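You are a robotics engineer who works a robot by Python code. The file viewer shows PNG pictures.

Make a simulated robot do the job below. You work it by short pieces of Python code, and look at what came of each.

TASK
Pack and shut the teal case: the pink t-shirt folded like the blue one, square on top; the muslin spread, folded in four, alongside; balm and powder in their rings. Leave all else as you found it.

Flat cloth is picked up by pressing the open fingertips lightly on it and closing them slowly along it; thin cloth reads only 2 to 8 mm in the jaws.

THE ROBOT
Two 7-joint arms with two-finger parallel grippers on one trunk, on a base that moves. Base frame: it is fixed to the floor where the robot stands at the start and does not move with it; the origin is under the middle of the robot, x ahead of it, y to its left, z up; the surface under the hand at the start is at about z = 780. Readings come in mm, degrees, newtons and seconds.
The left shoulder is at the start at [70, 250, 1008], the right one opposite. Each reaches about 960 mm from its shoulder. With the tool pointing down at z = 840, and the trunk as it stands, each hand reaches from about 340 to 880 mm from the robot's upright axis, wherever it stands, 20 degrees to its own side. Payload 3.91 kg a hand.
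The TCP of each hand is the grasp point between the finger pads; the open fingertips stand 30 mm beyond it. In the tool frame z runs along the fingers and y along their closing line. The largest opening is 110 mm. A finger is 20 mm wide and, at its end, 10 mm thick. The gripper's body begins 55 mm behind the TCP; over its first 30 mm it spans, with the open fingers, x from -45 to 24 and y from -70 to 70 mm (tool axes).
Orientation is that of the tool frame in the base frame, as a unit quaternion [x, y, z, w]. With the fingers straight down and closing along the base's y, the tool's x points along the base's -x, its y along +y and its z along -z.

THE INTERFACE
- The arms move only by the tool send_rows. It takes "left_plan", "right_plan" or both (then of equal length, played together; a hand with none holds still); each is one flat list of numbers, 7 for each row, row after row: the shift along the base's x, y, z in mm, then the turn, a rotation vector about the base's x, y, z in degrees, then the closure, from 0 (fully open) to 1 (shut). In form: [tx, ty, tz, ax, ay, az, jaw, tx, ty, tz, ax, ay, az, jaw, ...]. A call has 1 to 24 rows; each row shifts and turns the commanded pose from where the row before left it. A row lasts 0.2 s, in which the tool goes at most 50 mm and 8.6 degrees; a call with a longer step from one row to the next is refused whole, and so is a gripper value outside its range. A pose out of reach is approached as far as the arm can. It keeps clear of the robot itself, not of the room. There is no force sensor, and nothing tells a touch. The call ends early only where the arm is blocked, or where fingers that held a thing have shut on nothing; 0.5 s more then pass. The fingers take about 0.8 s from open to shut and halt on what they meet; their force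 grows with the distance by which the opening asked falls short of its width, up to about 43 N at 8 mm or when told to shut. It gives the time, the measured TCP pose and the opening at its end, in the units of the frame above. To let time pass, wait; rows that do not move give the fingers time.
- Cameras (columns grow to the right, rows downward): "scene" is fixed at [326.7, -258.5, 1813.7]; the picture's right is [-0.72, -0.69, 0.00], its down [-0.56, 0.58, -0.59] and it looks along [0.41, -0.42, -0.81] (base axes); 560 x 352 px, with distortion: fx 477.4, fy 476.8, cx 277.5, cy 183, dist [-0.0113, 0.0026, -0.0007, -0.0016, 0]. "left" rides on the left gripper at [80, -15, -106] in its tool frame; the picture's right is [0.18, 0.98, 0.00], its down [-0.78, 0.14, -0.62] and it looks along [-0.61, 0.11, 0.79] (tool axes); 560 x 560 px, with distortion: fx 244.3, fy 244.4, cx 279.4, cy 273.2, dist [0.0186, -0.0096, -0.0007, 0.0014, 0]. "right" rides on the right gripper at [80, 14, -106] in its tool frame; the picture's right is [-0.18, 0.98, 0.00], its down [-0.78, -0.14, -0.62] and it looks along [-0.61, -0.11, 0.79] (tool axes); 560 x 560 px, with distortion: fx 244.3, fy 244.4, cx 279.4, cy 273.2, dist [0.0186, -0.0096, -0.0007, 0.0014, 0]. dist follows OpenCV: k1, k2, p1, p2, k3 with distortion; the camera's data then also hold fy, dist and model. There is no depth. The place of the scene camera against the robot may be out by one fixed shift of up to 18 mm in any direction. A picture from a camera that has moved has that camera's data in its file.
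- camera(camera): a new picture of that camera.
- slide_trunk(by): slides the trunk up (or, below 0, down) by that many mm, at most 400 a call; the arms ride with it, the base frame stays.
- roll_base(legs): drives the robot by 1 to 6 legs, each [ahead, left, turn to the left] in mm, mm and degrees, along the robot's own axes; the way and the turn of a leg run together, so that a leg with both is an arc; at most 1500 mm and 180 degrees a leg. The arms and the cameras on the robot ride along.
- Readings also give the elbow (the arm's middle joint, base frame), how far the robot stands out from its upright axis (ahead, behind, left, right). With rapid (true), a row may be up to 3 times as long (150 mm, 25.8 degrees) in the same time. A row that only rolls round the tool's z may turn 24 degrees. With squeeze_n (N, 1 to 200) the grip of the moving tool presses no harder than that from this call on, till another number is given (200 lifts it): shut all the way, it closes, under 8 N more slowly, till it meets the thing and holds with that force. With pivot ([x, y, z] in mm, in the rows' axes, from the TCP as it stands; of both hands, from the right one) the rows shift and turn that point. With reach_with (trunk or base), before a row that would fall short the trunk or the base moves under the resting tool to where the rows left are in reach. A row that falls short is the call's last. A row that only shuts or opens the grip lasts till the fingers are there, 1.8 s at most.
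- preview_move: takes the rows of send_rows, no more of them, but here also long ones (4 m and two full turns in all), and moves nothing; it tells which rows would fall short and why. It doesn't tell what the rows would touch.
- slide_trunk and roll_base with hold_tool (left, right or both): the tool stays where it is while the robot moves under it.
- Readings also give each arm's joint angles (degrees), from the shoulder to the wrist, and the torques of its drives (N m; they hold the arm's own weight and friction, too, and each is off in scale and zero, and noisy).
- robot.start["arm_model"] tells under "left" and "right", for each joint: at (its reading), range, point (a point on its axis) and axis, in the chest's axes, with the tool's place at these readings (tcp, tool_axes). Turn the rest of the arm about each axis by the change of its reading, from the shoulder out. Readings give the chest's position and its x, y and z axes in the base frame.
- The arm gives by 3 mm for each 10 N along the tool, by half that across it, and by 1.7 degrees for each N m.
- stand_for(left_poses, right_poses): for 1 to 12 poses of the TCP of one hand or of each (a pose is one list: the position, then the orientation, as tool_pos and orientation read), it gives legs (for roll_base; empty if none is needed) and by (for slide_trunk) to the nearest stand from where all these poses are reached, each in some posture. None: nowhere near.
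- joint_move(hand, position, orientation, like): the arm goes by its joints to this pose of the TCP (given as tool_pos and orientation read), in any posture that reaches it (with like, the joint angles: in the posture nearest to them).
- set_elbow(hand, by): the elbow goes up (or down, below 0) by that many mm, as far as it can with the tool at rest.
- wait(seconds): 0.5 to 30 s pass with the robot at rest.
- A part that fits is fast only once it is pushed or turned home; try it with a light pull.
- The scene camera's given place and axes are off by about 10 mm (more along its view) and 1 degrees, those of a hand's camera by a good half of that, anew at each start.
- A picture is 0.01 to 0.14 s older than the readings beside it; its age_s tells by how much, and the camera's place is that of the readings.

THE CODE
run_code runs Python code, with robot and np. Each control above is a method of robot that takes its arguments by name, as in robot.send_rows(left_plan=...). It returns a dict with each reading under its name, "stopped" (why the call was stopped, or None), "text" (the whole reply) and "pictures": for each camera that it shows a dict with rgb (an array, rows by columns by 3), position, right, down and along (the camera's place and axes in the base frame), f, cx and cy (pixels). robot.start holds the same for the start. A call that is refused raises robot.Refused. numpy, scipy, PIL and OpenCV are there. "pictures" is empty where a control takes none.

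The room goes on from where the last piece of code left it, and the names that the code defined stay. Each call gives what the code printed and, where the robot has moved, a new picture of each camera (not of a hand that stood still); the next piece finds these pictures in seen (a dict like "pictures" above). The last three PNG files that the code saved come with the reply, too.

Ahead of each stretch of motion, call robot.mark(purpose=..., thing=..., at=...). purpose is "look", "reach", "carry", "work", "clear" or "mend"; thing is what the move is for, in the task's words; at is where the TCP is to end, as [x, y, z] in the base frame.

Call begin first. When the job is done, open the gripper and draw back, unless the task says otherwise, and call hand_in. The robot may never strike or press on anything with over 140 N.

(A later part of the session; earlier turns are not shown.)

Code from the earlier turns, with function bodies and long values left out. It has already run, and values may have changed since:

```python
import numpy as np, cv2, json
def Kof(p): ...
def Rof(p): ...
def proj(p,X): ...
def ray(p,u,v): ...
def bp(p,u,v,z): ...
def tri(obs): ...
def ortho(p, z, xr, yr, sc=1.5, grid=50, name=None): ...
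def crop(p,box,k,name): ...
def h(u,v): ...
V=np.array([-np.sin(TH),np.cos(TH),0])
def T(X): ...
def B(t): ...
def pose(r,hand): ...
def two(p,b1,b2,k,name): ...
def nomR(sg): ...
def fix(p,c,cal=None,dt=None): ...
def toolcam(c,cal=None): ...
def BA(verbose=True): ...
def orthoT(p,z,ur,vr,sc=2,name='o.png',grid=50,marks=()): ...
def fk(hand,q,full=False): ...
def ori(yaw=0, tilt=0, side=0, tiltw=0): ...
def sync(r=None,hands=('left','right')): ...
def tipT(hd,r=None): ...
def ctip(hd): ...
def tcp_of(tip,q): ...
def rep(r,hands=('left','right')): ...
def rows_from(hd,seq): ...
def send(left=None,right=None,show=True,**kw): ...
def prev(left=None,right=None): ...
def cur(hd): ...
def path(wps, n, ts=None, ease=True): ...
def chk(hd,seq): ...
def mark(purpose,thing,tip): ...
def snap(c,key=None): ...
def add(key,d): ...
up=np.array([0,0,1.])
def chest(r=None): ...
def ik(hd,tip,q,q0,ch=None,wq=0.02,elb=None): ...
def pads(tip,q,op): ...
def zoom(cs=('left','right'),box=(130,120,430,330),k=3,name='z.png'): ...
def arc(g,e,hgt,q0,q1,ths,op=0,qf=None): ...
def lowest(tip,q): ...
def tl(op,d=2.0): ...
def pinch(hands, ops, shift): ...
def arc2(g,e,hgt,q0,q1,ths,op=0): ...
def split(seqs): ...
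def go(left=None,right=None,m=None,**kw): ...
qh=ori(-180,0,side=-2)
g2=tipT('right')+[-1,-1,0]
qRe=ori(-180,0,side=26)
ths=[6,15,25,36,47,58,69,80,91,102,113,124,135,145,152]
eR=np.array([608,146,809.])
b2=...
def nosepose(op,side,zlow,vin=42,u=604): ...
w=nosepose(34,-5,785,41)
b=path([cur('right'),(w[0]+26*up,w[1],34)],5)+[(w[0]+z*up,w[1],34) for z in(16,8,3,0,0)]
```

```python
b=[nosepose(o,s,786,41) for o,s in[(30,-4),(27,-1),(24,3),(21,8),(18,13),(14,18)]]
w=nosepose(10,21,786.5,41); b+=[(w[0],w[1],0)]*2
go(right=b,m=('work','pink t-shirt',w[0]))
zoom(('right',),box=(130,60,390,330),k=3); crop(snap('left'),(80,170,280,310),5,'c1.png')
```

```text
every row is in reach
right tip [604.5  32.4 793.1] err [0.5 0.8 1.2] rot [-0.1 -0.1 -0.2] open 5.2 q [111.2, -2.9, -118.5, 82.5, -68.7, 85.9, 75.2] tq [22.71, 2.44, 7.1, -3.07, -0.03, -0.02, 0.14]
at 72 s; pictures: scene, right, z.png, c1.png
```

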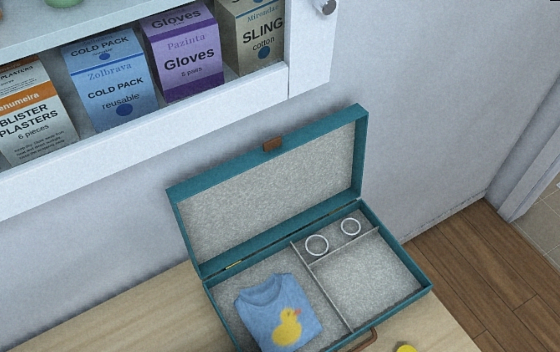

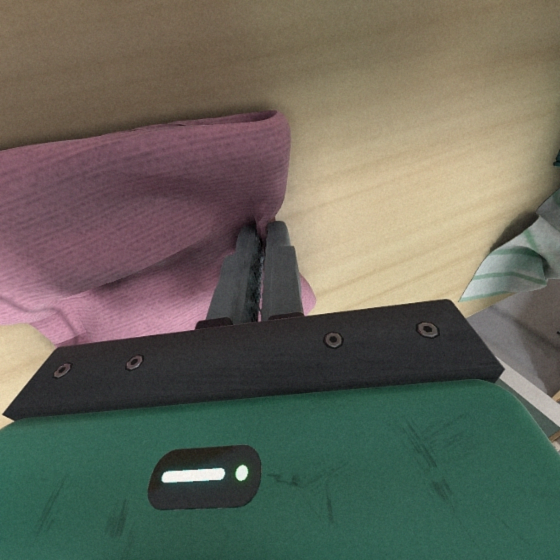

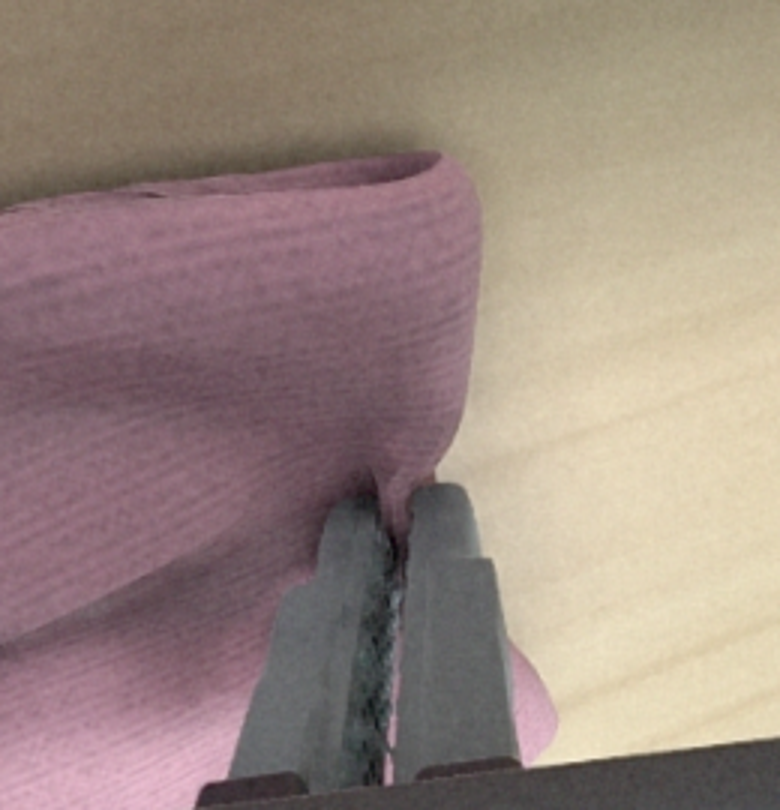

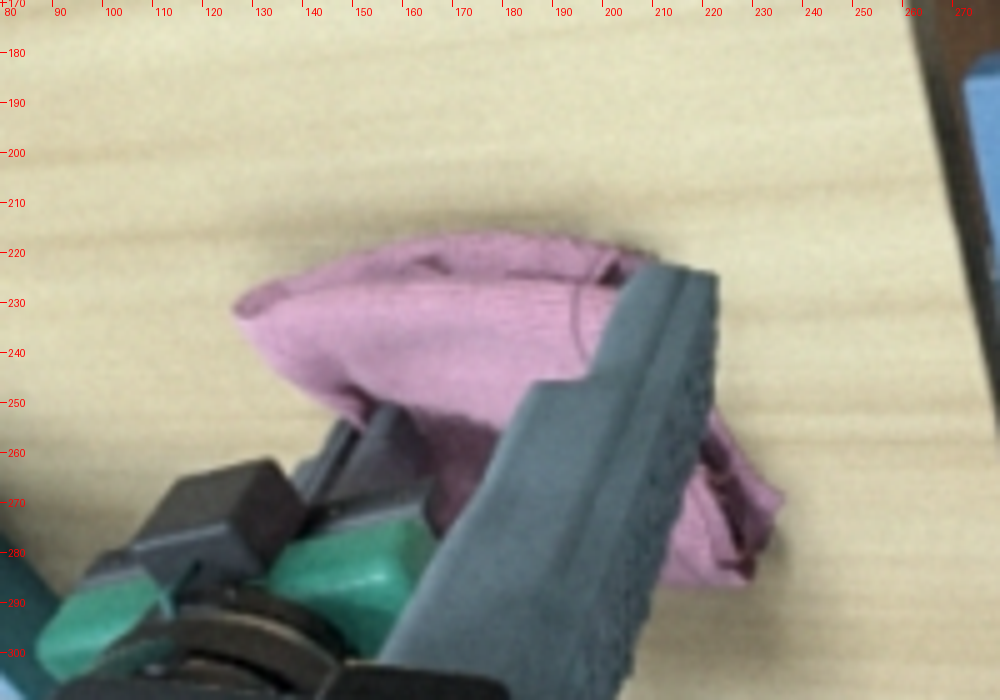

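```python
b=path([cur('right'),((604,28,825),ori(-180,0,side=8),0),((604,10,885),ori(-180,0,side=-8),0),((606,-20,950),ori(-178,0,side=-8),0),((615,-70,1010),ori(-165,0,side=-2),0)],13)
go(right=b,m=('carry','pink t-shirt',(740,-368,990)))
zoom(('right',),box=(130,100,390,330),k=3); crop(snap('left'),(0,170,240,330),4,'c1.png')
```

```text
every row is in reach
right tip [ 616.   -69.2 1010.1] err [1.  0.8 0.1] rot [ 0.2  0.2 -0.2] open 4.7 q [122.2, 24.6, -101.4, 89.9, -60.0, 90.9, 47.8] tq [22.11, -1.65, 9.1, -4.36, -0.08, -0.11, 0.13]
at 76 s; pictures: scene, right, z.png, c1.png
```

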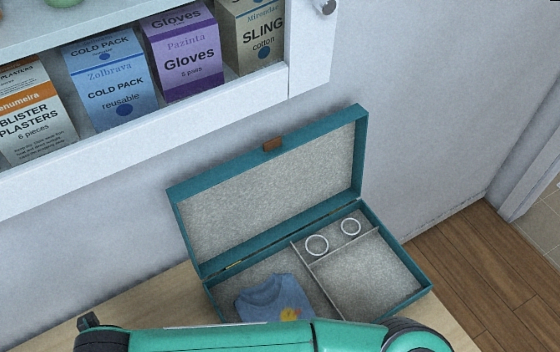

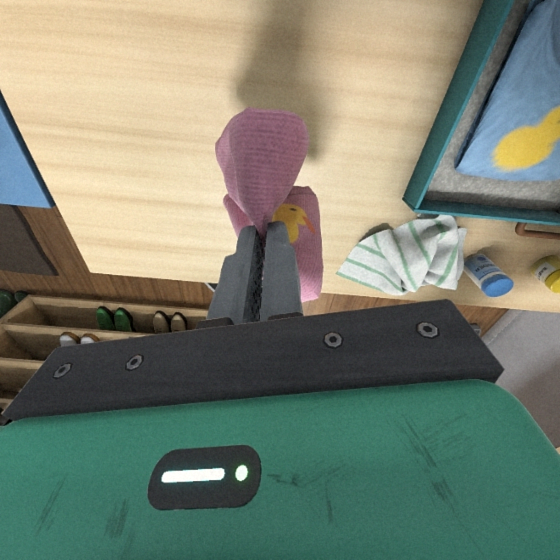

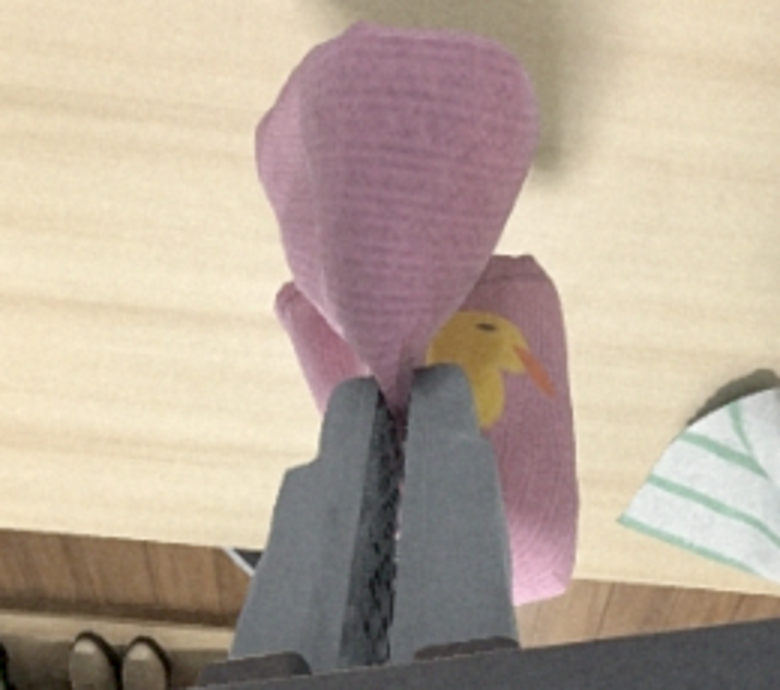

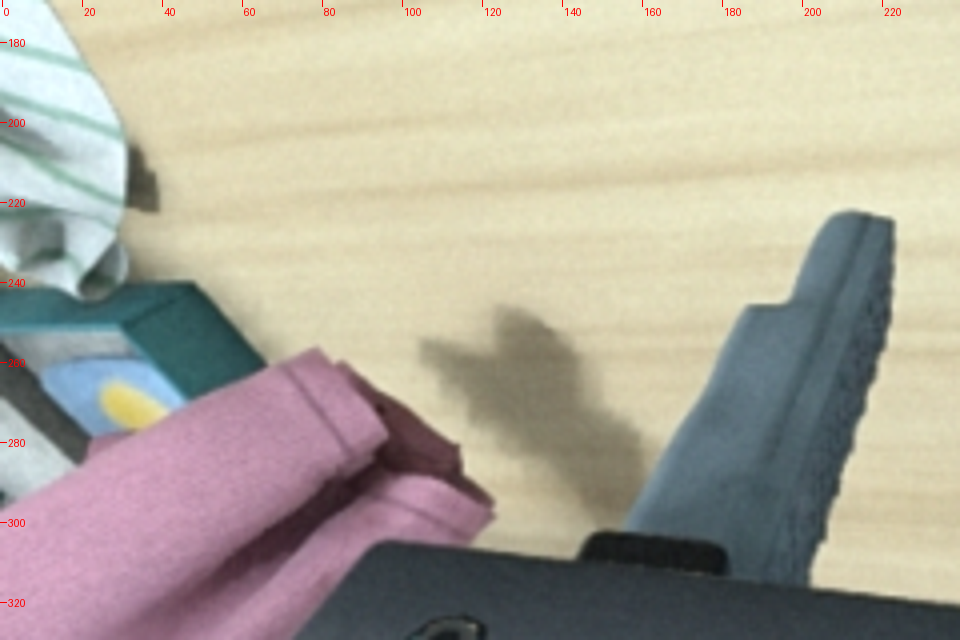

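```python
b=path([cur('right'),((660,-220,1020),ori(-128,0,tiltw=14),0),((708,-345,1010),ori(-95,0,tiltw=32),0),((718,-366,995),ori(-90,0,tiltw=36),0)],15)
go(right=b,m=('carry','pink t-shirt',(718,-366,995)))
Rp=snap('right'); crop(Rp,(100,40,460,330),3,'c1.png'); crop(snap('scene'),(170,200,380,352),5,'c2.png')
```

```text
every row is in reach
right tip [ 718.8 -365.9  994.2] err [ 0.8  0.1 -0.8] rot [-0.2 -0.1 -0. ] open 4.4 q [119.1, 60.7, -102.8, 102.0, -97.6, 72.1, -47.6] tq [18.83, -7.63, 10.91, -2.06, -0.45, -0.46, 0.14]
at 81 s; pictures: scene, right, c1.png, c2.png
```

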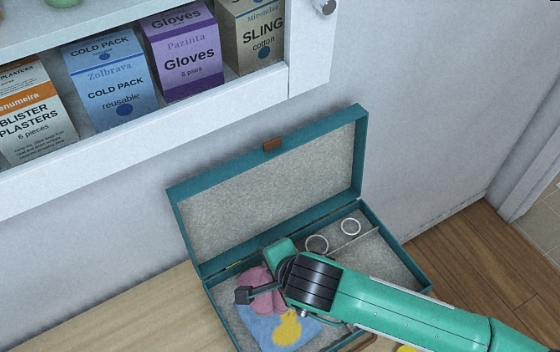

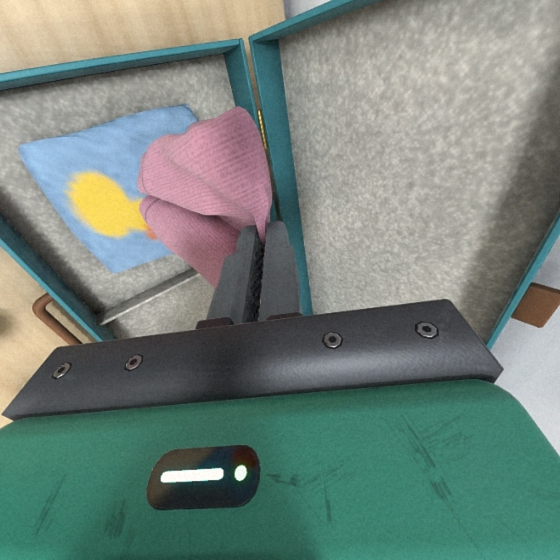

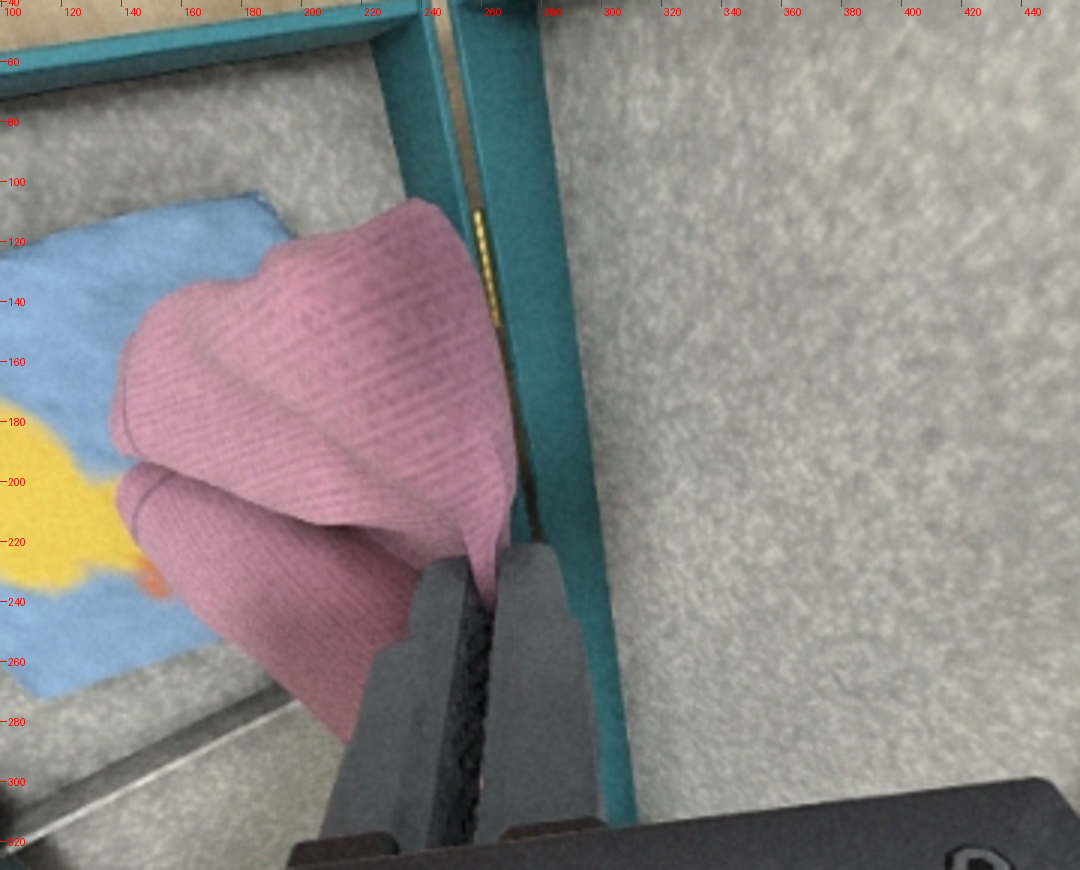

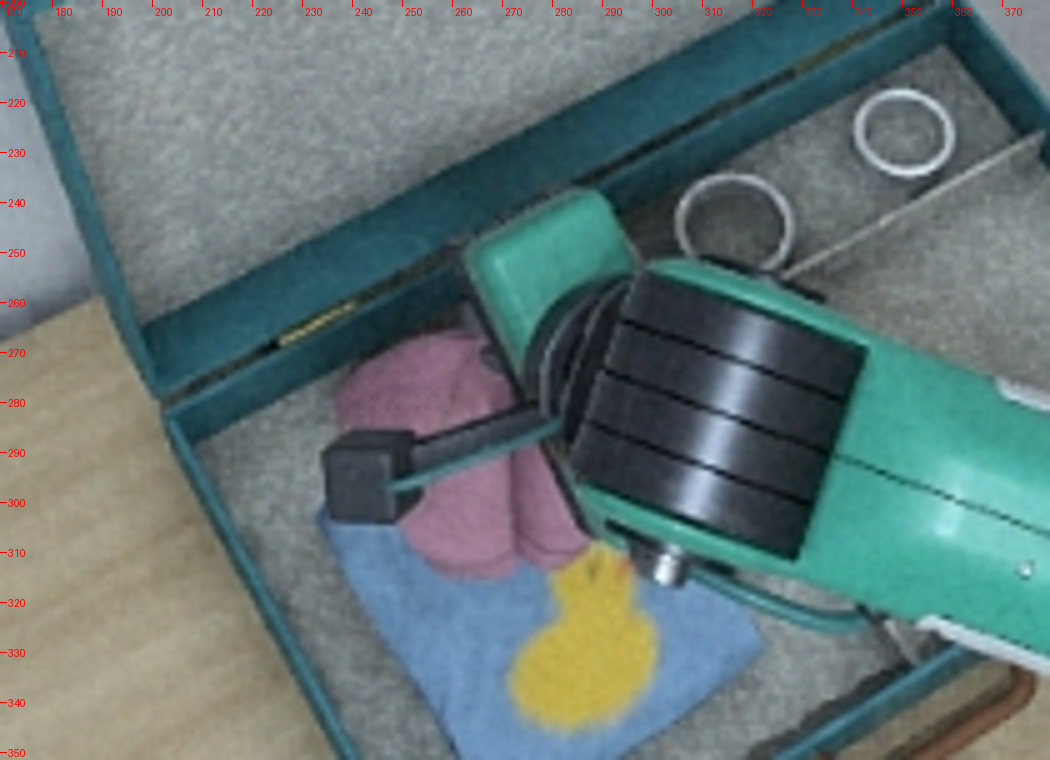

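```python
Sp=snap('scene')
print('cam',T(Rp['position']))
for nm,r_,s_ in [('lobe1',(137,182),(267,315)),('lobe2',(139,203),(280,312)),('valley',(147,194),(273,310)),('corner',(238,106),(237,279)),('lobe1 side',(163,134),(251,308))]:
    X,e=tri([(Rp,*r_),(Sp,*s_)]); print(nm,T(X),e)
crop(Sp,(225,255,305,325),12,'c2.png'); crop(Rp,(125,90,285,300),5,'c1.png')
for nm,r_ in [('blue FL',(20,145)),('blue FR',(112,273)),('blue shoulder L',(186,104))]: print(nm,T(bp(Rp,*r_,799)))
```

```text
cam [ 660.5 -293.9 1109.1]
lobe1 [ 678.4 -336.5  874.7] [array([-2.1, -3.2]), array([ 1. , -0.8])]
lobe2 [ 673.2 -360.   861.5] [array([1.9, 2.2]), array([-0.8,  0.8])]
valley [ 681.1 -350.1  873.6] [array([-0.2, -0.2]), array([ 0.1, -0.1])]
corner [ 739.1 -304.4  962.8] [array([3.2, 2.1]), array([-0.2,  1. ])]
lobe1 side [ 718.9 -317.   845.1] [array([-0.1,  1.8]), array([-0.7,  0. ])]
blue FL [ 617.3 -299.7  799. ]
blue FR [ 612.5 -434.3  799. ]
blue shoulder L [ 764.4 -300.1  799. ]
at 82 s; pictures: c2.png, c1.png
```

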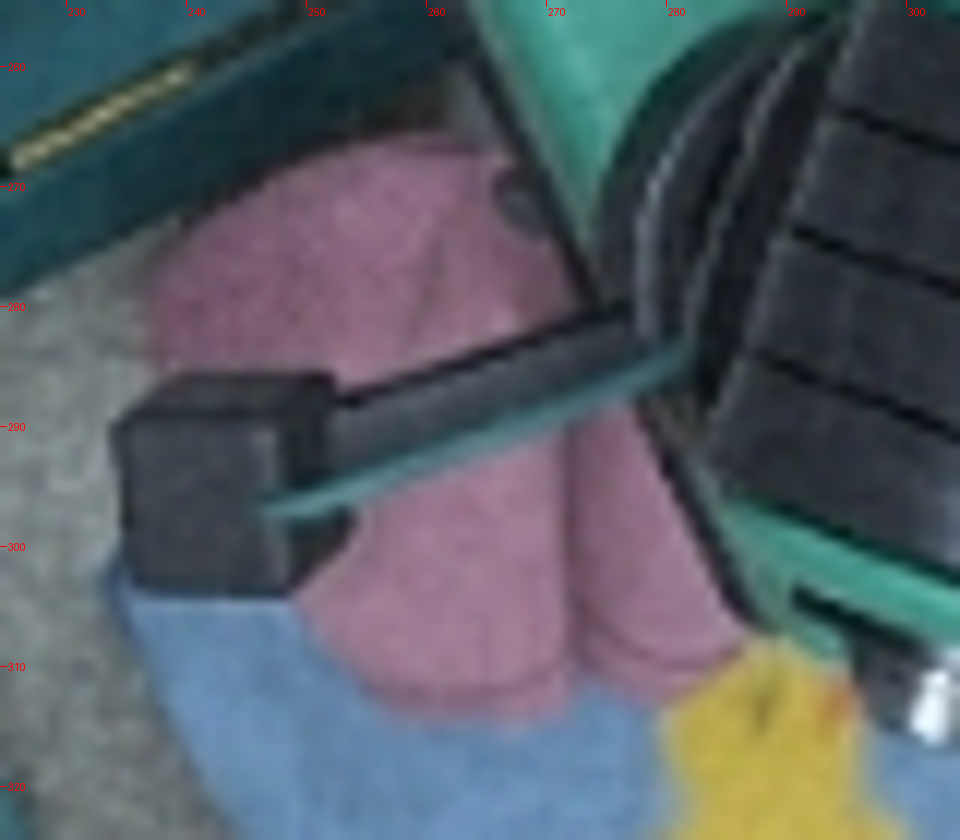

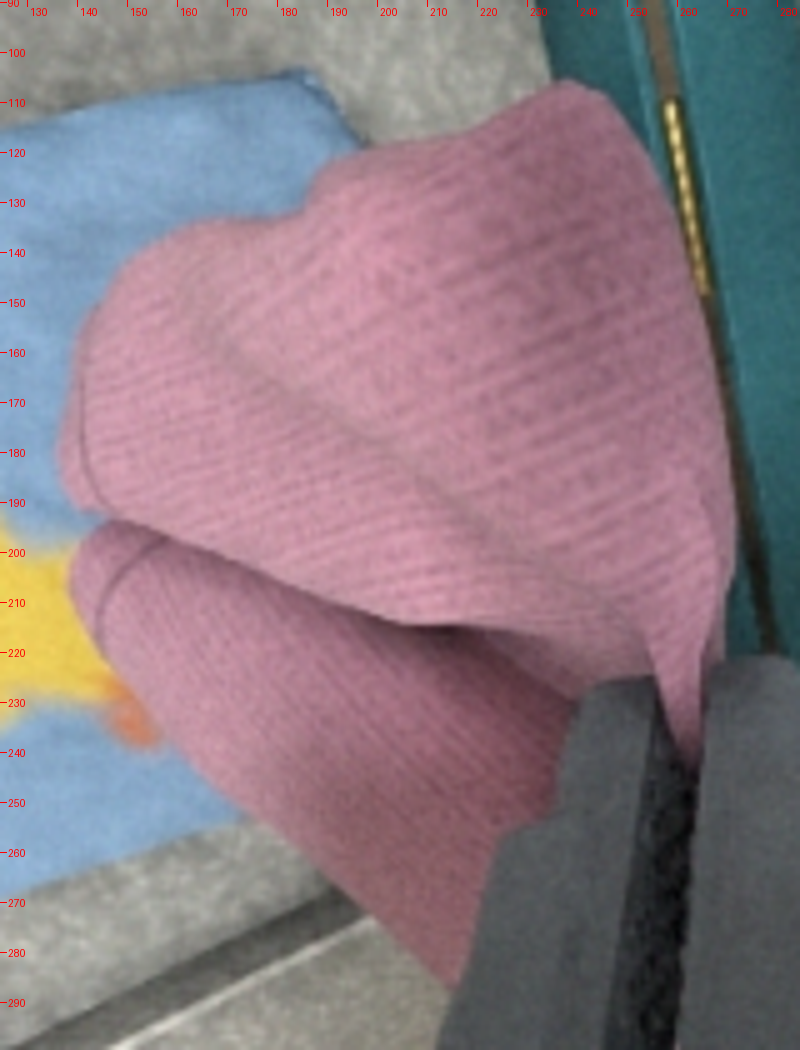

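```python
b=path([cur('right'),((640,-250,1015),ori(-90,0,tiltw=20),0),((535,-115,1000),ori(-90,0,tiltw=3),0),((505,-82,965),ori(-90,0,tiltw=-3),0)],11)
b+=path([b[-1],((522,-80,935),ori(-90,0,tiltw=-8),0),((600,-80,875),ori(-90,0,tiltw=-16),0),((675,-80,828),ori(-90,0,tiltw=-22),0),((715,-80,806),ori(-90,0,tiltw=-22),0)],12)
go(right=b,m=('mend','pink t-shirt',(715,-80,806)))
zoom(('right',),box=(0,40,380,340),k=3); crop(snap('left'),(0,170,240,330),4,'c1.png')
```

```text
every row is in reach
right tip [715.7 -79.4 805.6] err [ 0.7  0.6 -0.4] rot [-0.1 -0.2 -0. ] open 3.1 q [97.2, 11.3, -105.1, 54.9, -61.9, 99.3, -48.3] tq [29.27, -0.63, 7.86, -2.2, 0.11, 0.19, 0.03]
at 87 s; pictures: scene, right, z.png, c1.png
```

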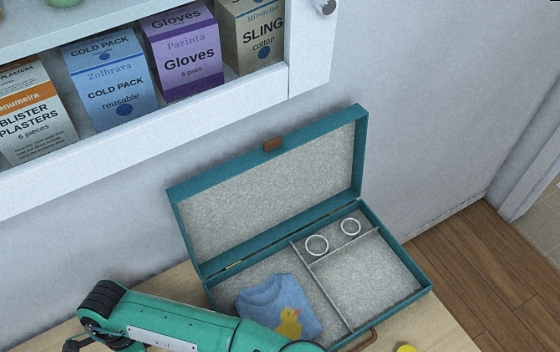

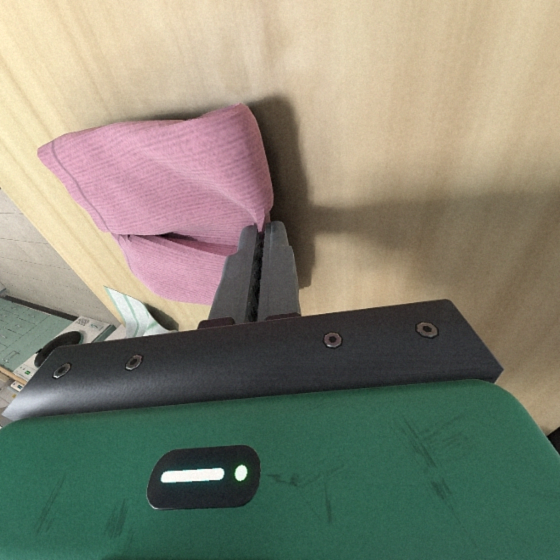

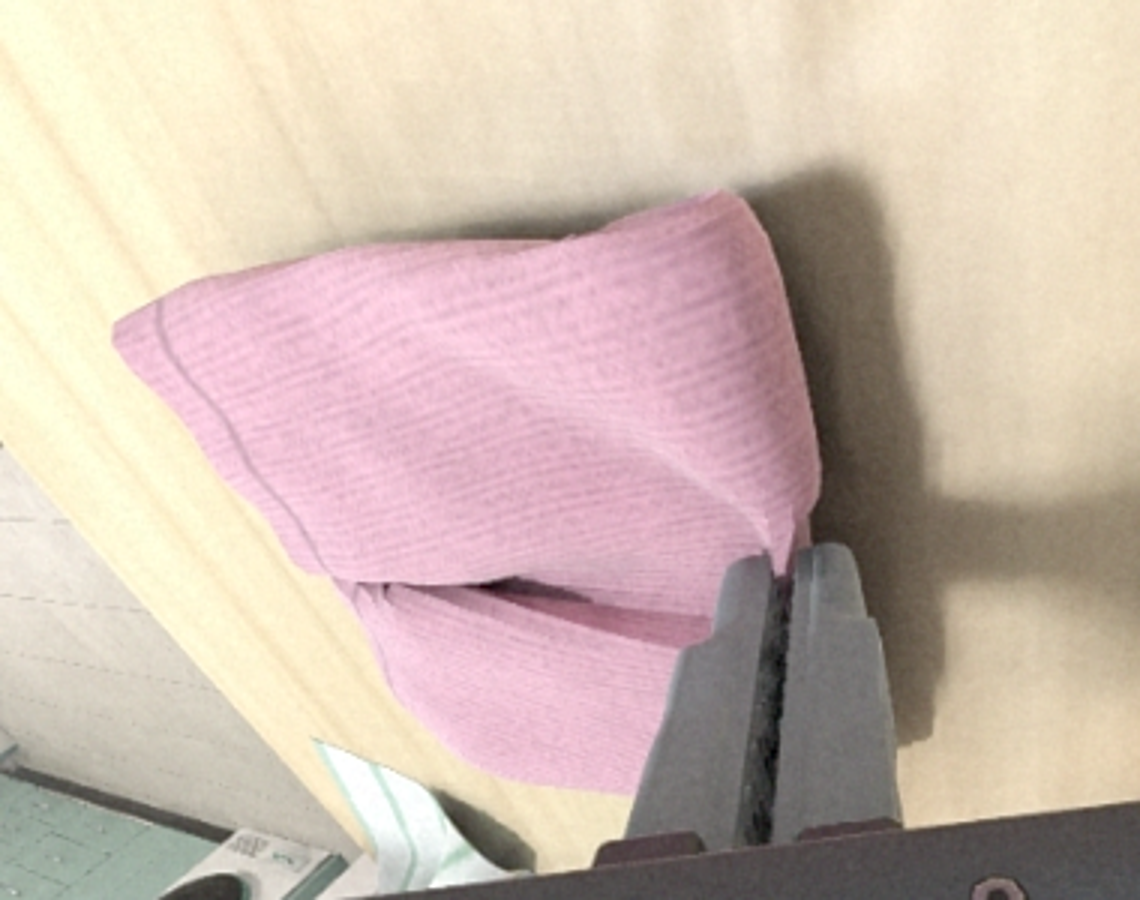

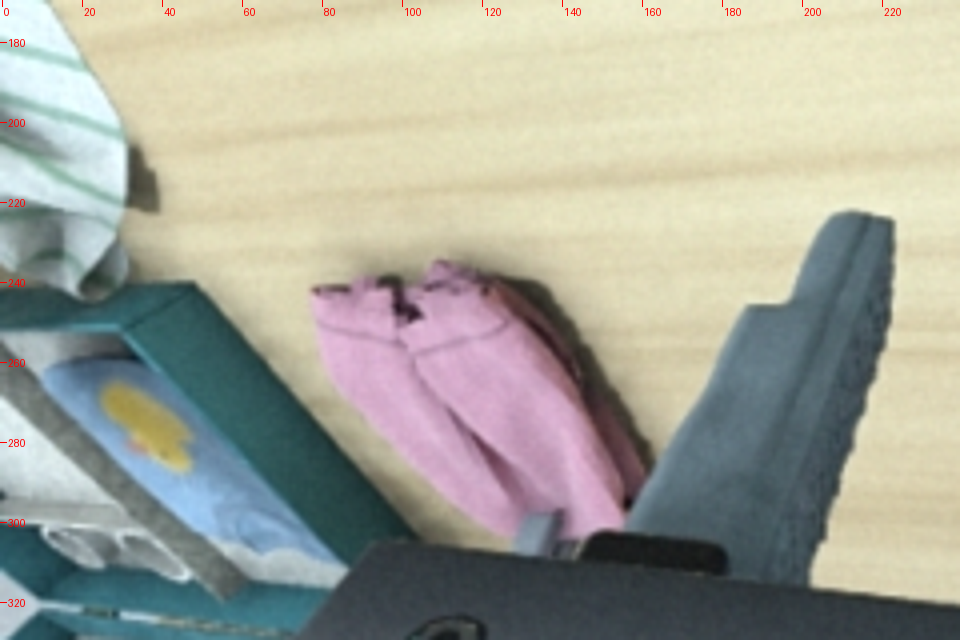

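```python
b=[((720,-80,797),ori(-90,0,tiltw=-20),0),((723,-80,795),ori(-90,0,tiltw=-15),14),((729,-80,794),ori(-90,0,tiltw=-8),16),((738,-80,794),ori(-90,0,tiltw=-3),16),((747,-80,798),ori(-90,0),16)]
b+=path([b[-1],((750,-80,835),ori(-84,0),16),((680,-80,895),ori(-45,0),25),((600,-80,905),ori(0,0),30)],15,ts=[0,1,3,5])
go(right=b,m=('mend','pink t-shirt',(600,-80,905)))
Rp=snap('right'); orthoT(Rp,797,(480,800),(-230,70),3,'c2.png',20); crop(snap('left'),(0,170,240,330),4,'c1.png')
```

```text
every row is in reach
right tip [601.  -79.  905.3] err [1.  1.  0.3] rot [-0.2  0.1  0.2] open 30.2 q [109.1, 28.1, -96.8, 99.7, -73.3, 89.6, -110.1] tq [23.27, -1.81, 10.32, -2.53, 0.03, 0.03, 0.08]
at 92 s; pictures: scene, right, c2.png, c1.png
```

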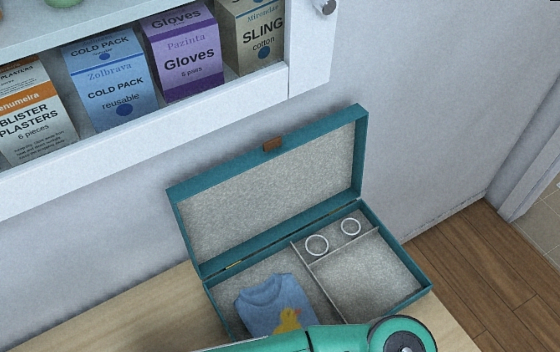

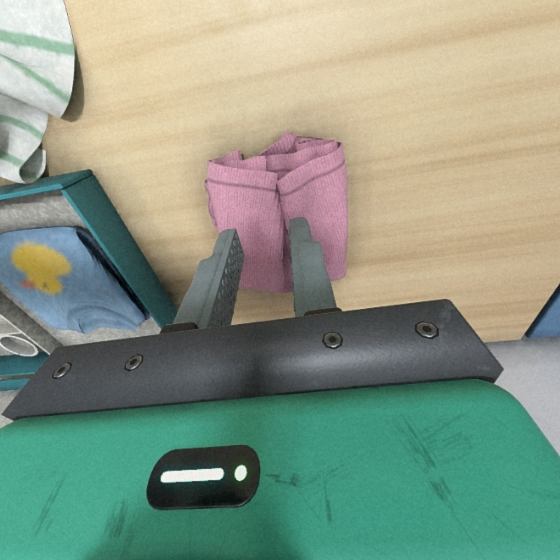

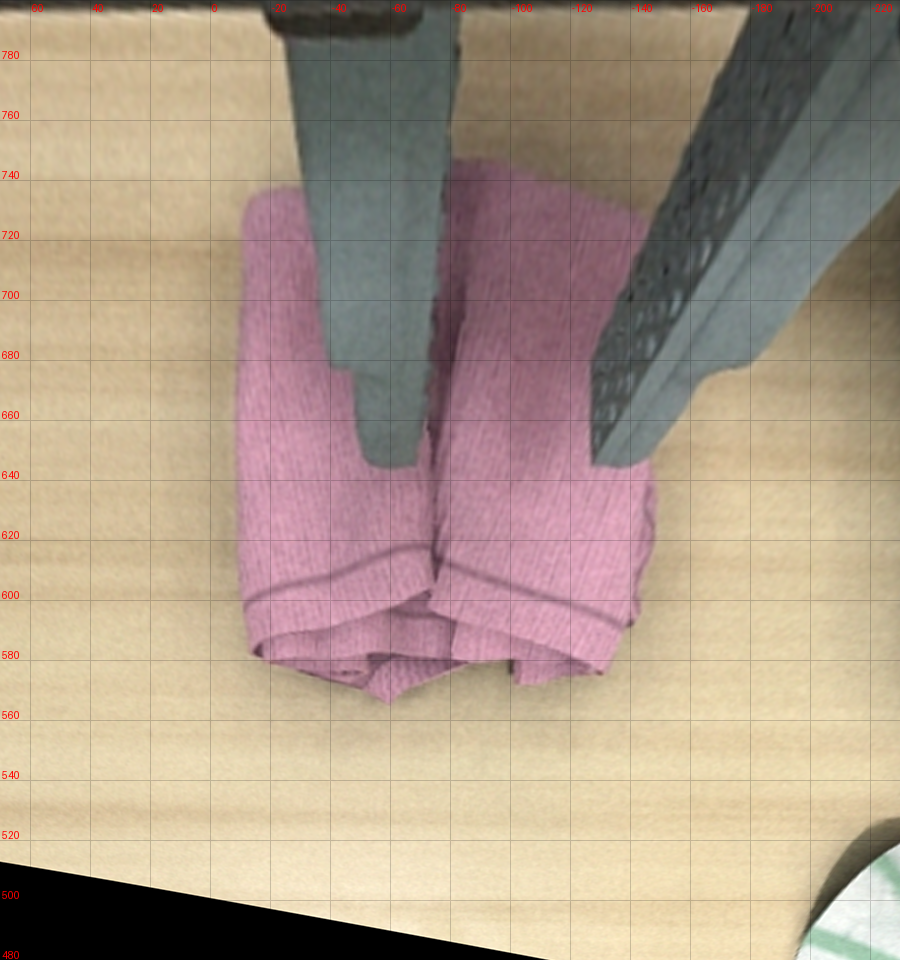

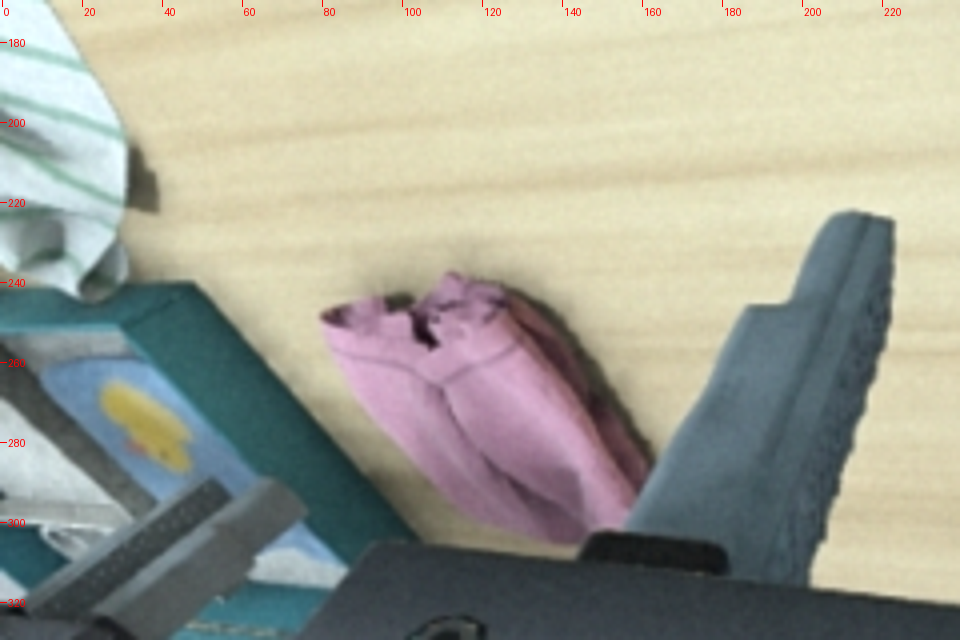

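```python
ims=[robot.camera(camera='right')['pictures']['right']['rgb'].astype(float) for i in range(4)]
Rp['rgb']=np.mean(ims,0).astype(np.uint8)
crop(Rp,(195,115,365,235),7,'c1.png')
Lp=snap('left'); ims=[robot.camera(camera='left')['pictures']['left']['rgb'].astype(float) for i in range(4)]
Lp['rgb']=np.mean(ims,0).astype(np.uint8); crop(Lp,(70,225,170,310),11,'c2.png')
for nm,r_,l in [('valley seam',(277,193),(110,266)),('neck',(290,131),(111,237)),('hem corner -v',(208,161),(80,248)),('hem +v',(343,143),(126,245))]:
    X,e=tri([(Rp,*r_),(Lp,*l)]); print(nm,T(X),e)
```

```text
valley seam [614.5 -73.7 813.2] [array([2.1, 5.2]), array([-1.2, -2.3])]
neck [568.  -55.4 787.9] [array([0.3, 0.9]), array([-0.2, -0.3])]
hem corner -v [ 576.2 -127.7  807.8] [array([1.7, 2.9]), array([-1. , -1.1])]
hem +v [581.  -13.2 801.1] [array([-0.3, -1.2]), array([0.3, 0.5])]
at 92 s; pictures: c1.png, c2.png
```

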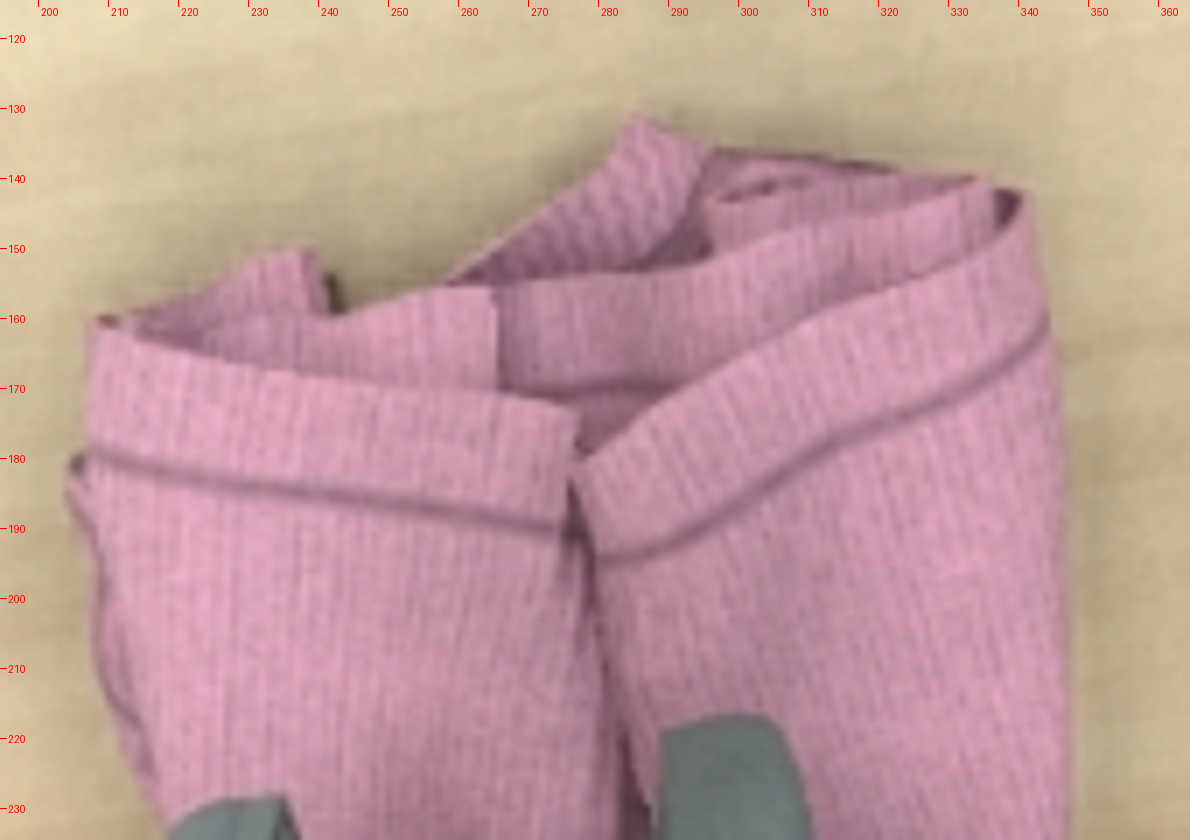

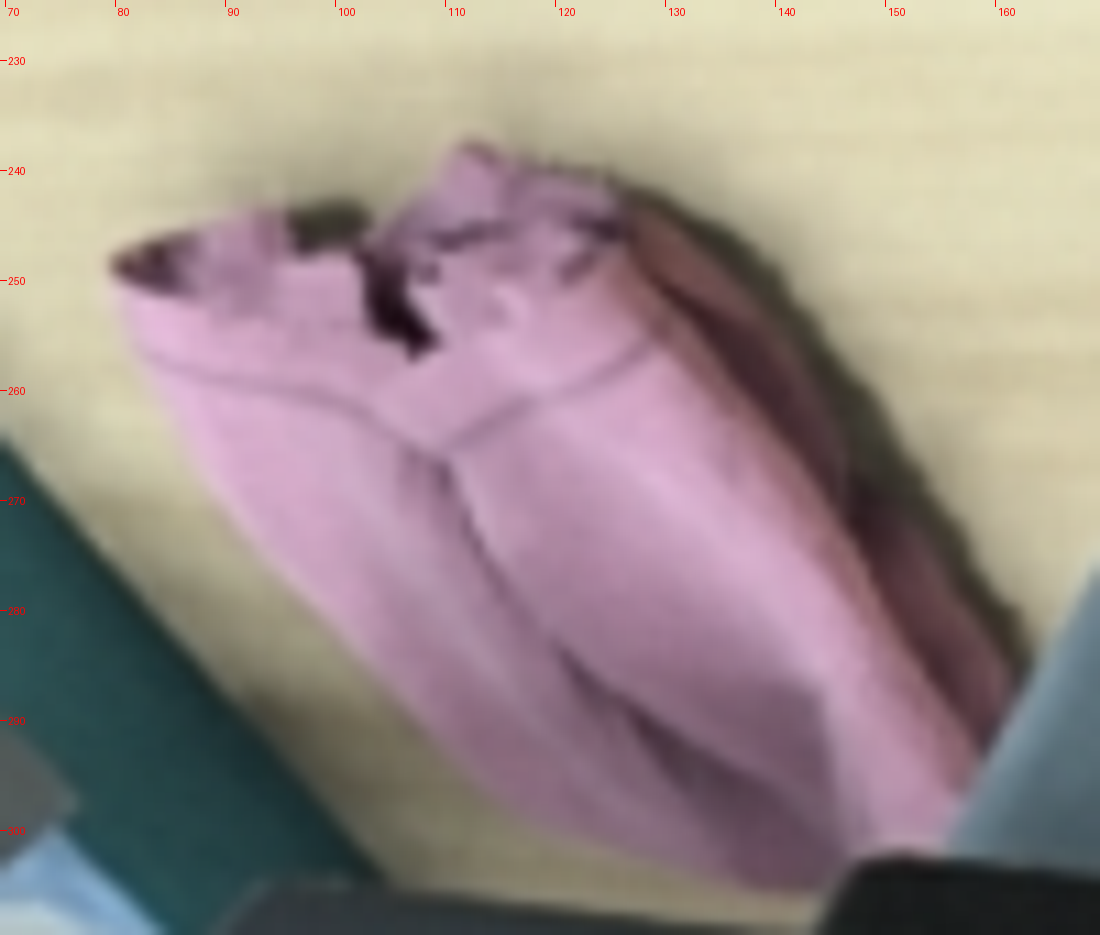

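```python
q=ori(0,0); p0=np.array([618,-75,789.])
b=path([cur('right'),(p0+32*up,q,38)],4)+[(p0+z*up,q,38) for z in(20,11,4,0,0)]
go(right=b,m=('mend','pink t-shirt',p0))
dz=tipT('right')[2]-p0[2]; print('press',dz)
zoom(('right',),box=(100,100,440,340),k=3,name='c1.png')
if dz>0.3:
    p1=p0+up*(dz-2.0)
    go(right=[(p1,q,o) for o in(43,48,53,58,63,68)])
    zoom(('right',),box=(100,100,440,340),k=3,name='c2.png')
```

```text
every row is in reach
right tip [618.7 -74.4 791.7] err [0.7 0.6 2.7] rot [-0.1 -0.1  0.1] open 38.2 q [100.1, 26.7, -102.3, 98.7, -82.4, 81.1, -110.1] tq [20.55, -2.25, 7.47, -0.03, 0.16, -0.22, 0.12]
press 2.700119974565382
every row is in reach
right tip [618.5 -73.9 792. ] err [0.5 1.1 2.3] rot [-0.  -0.1  0.2] open 67.6 q [100.1, 26.8, -102.2, 98.8, -82.4, 81.0, -110.2] tq [20.46, -0.5, 6.96, -0.84, -0.16, 0.3, 0.11]
at 96 s; pictures: scene, right, c1.png, c2.png
```

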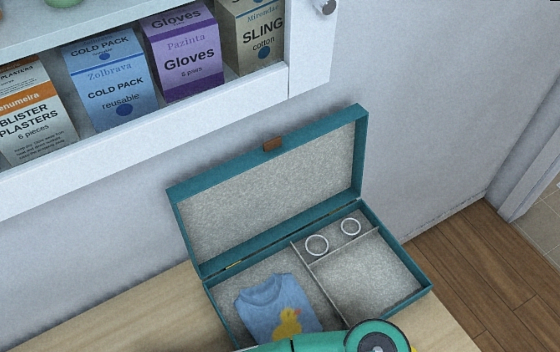

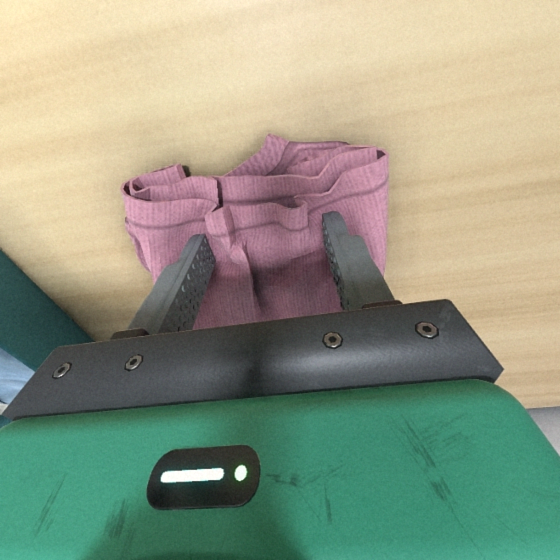

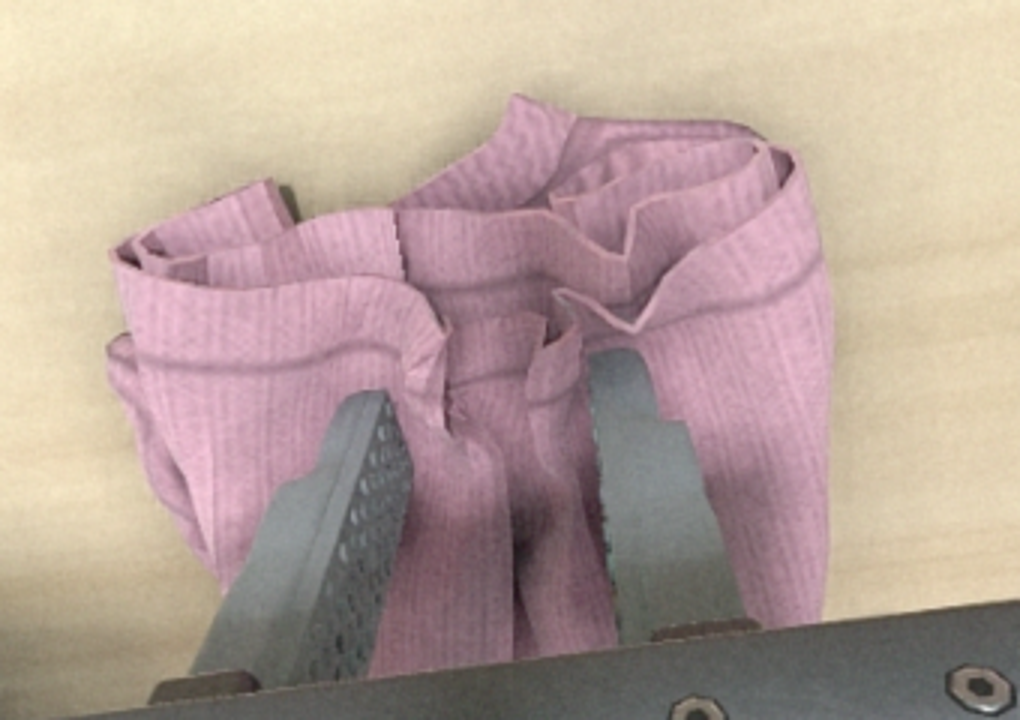

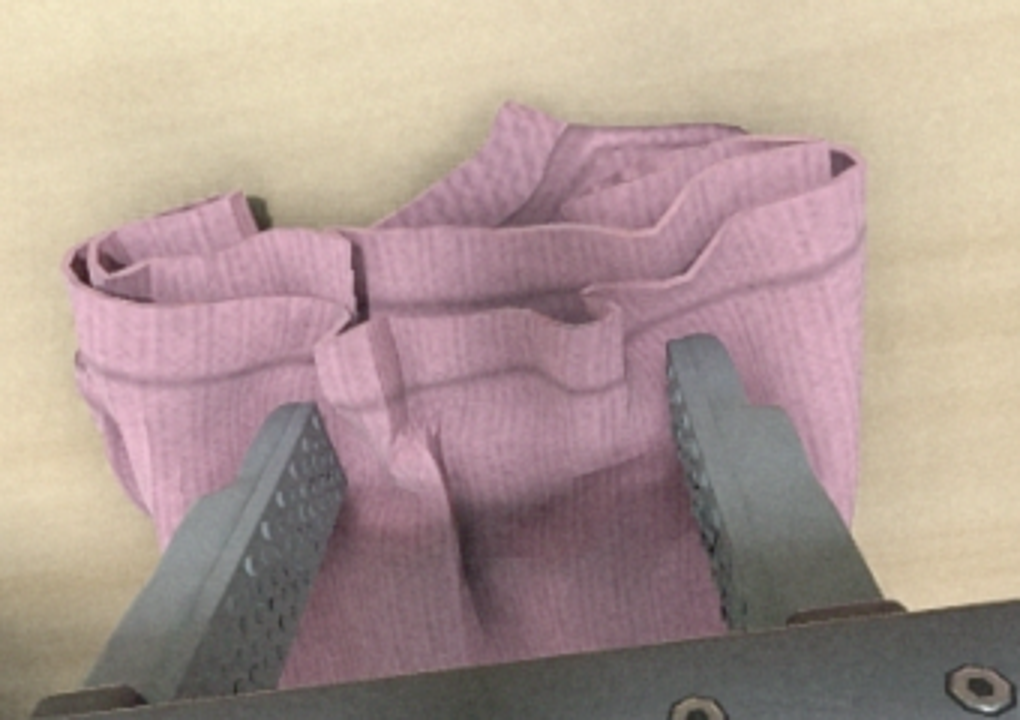

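```python
Rp=snap('right')
for z in(795,805): print(z,T(bp(Rp,122,188,z)),T(bp(Rp,388,155,z)),T(bp(Rp,270,134,785)),T(bp(Rp,179,164,790)),T(bp(Rp,349,143,790)))
crop(snap('left'),(50,215,180,310),9,'c2.png')
for hd,tip,q in [('left',(700,-25,790),ori(90,-25)),('right',(700,-132,790),ori(-90,-25)),('left',(800,-312,965),ori(90,-25,tiltw=30)),('right',(800,-420,965),ori(-90,-25,tiltw=30)),('left',(622,-312,820),ori(90,-25,tiltw=25)),('right',(622,-420,820),ori(-90,-25,tiltw=25))]:
    for dv in(0,-100,-200):
        c,A=chest(); print(hd,tip,dv,*ik(hd,tip,q,np.array([105,20,-110,80,-70,80,-40.]),ch=(c+dv*V,A)))
```

```text
795 [ 576.  -138.6  795. ] [584.2  -7.9 795. ] [567.3 -61.  785. ] [ 571.3 -107.6  790. ] [576.9 -24.7 790. ]
805 [ 573.6 -131.7  805. ] [581.1 -11.6 805. ] [567.3 -61.  785. ] [ 571.3 -107.6  790. ] [576.9 -24.7 790. ]
left (700, -25, 790) 0 [  96.4   20.2 -102.6   80.5  -68.    59.9  -35.4] 0.0 [ 497.1  373.  1045. ]
left (700, -25, 790) -100 [  97.1   32.  -103.3   86.   -66.7   61.6  -42.3] 0.0 [ 465.   349.  1044.7]
left (700, -25, 790) -200 [  97.5   42.5 -104.    87.5  -64.6   64.8  -51.4] 0.0 [ 424.1  309.6 1041.8]
right (700, -132, 790) 0 [  96.9   38.1 -103.3   86.5  -65.    63.7  -49. ] 0.0 [ 434.7 -478.  1043.9]
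right (700, -132, 790) -100 [  96.5   27.3 -102.7   83.8  -66.9   61.   -40.6] 0.0 [ 473.1 -512.5 1045.8]
right (700, -132, 790) -200 [  95.9   15.1 -102.    77.   -67.8   59.7  -34.7] 0.0 [ 500.7 -532.5 1044.7]
left (800, -312, 965) 0 [102.1 -22.  -90.1  32.8 -89.4  57.7 -38.9] 11.5 [ 469.8   85.  1083.6]
left (800, -312, 965) -100 [ 108.5   -6.8 -102.    53.2  -78.9   53.6  -34.4] 0.0 [ 491.2   86.7 1128.3]
left (800, -312, 965) -200 [ 109.1    7.9 -101.2   68.5  -81.9   53.   -33.4] 0.0 [ 494.4   89.  1133.8]
right (800, -420, 965) 0 [105.5  56.2 -95.6  68.3 -64.1  67.4 -87.5] 0.0 [ 339.7 -567.  1071.6]
right (800, -420, 965) -100 [106.6  52.1 -96.9  77.5 -68.7  61.9 -74.2] 0.0 [ 360.2 -649.2 1081.9]
right (800, -420, 965) -200 [107.6  45.1 -98.2  82.3 -73.4  57.8 -61.5] 0.0 [ 392.7 -715.5 1096. ]
left (622, -312, 820) 0 [ 100.6  -13.4 -103.4   75.  -102.1   52.4    2.1] 0.0 [ 493.8  141.5 1073.8]
left (622, -312, 820) -100 [  98.     1.8  -99.8   91.9 -109.2   56.     4. ] 0.0 [ 512.8  145.9 1059.6]
left (622, -312, 820) -200 [  96.6   16.4  -98.4  104.5 -111.3   57.2    1.5] 0.0 [ 503.8  146.8 1048.4]
right (622, -420, 820) 0 [ 104.4   81.  -107.4  104.4  -71.3   55.4  -78.9] 0.0 [ 189.1 -636.4 1024.2]
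right (622, -420, 820) -100 [ 104.2   74.  -107.9  113.1  -80.6   50.4  -60.6] 0.0 [ 235.  -723.9 1035.4]
right (622, -420, 820) -200 [ 103.4   63.4 -107.4  118.   -91.2   47.7  -40.8] 0.0 [ 301.3 -794.2 1049.2]
at 96 s; pictures: c2.png
```

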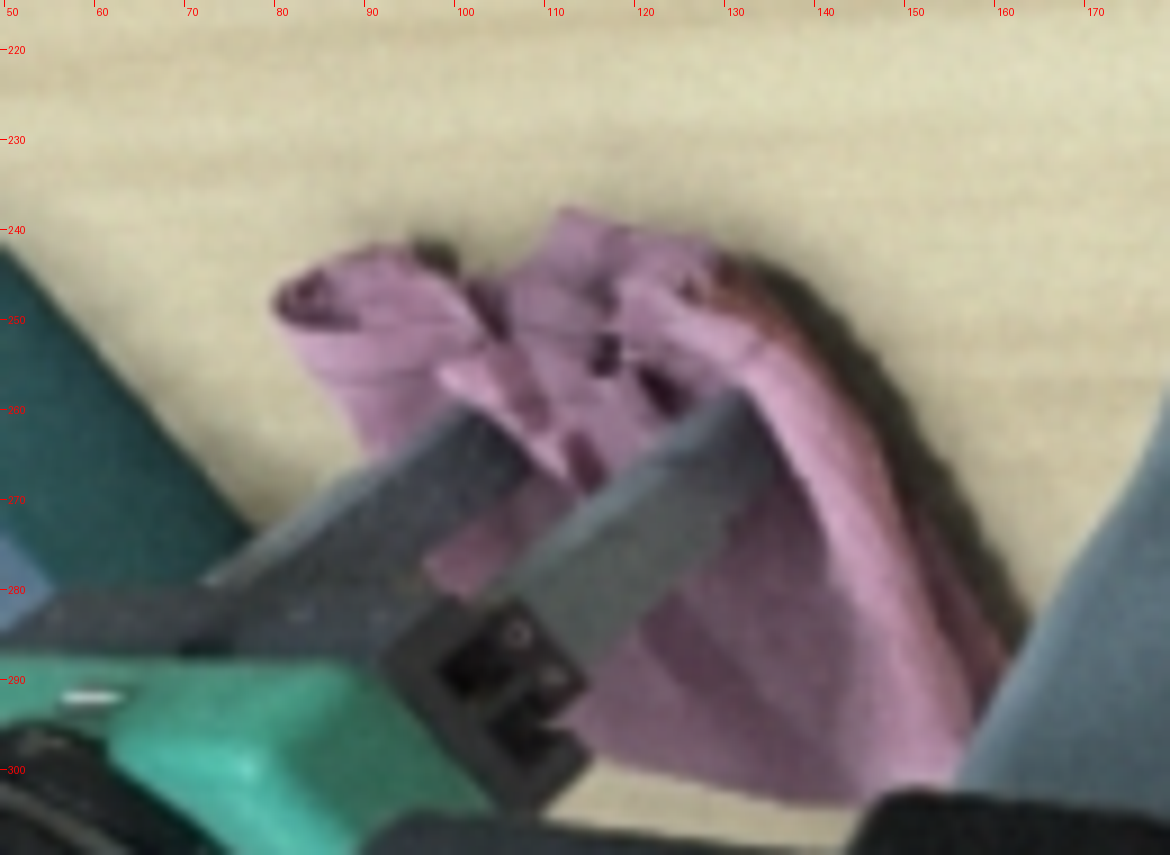

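```python
p1=cur('right')[0]
go(right=[(p1+[0,-(o-68)*0.35,0],q,o) for o in(73,79,85,91)],m=('mend','pink t-shirt',p1+[0,-8,0]),show=False)
zoom(('right',),box=(100,100,440,340),k=3,name='c1.png')
c0=cur('right')
b=path([c0,(c0[0]+[2,0,35],q,91),((660,-115,880),ori(-45,-10),65),((700,-140,880),ori(-90,-25),40)],14,ts=[0,1,3,5])
a=path([cur('left'),((580,210,960),ori(35,-8),50),((690,60,900),ori(90,-25),40)],14)
go(a,b,m=('reach','pink t-shirt',(700,-140,880)))
orthoT(snap('right'),797,(520,800),(-230,70),3,'c2.png',20); orthoT(snap('left'),797,(520,800),(-230,70),3,'c3.png',20)
```

```text
every row is in reach
every row is in reach
left tip [688.5  61.4 900.1] err [-1.5  1.4  0.1] rot [0.1 0.  0.1] open 41.6 q [110.9, 31.0, -107.1, 87.5, -56.1, 65.3, -40.6] tq [25.84, -1.3, 12.3, -1.64, 0.18, -0.33, 0.02]
right tip [ 700.4 -138.4  879.7] err [ 0.4  1.6 -0.3] rot [0.1 0.1 0. ] open 40.3 q [100.1, 39.1, -94.4, 86.3, -64.7, 74.4, -45.6] tq [24.22, -2.12, 10.9, -0.97, 0.19, -0.31, 0.1]
at 106 s; pictures: scene, right, left, c1.png, c2.png, c3.png
```

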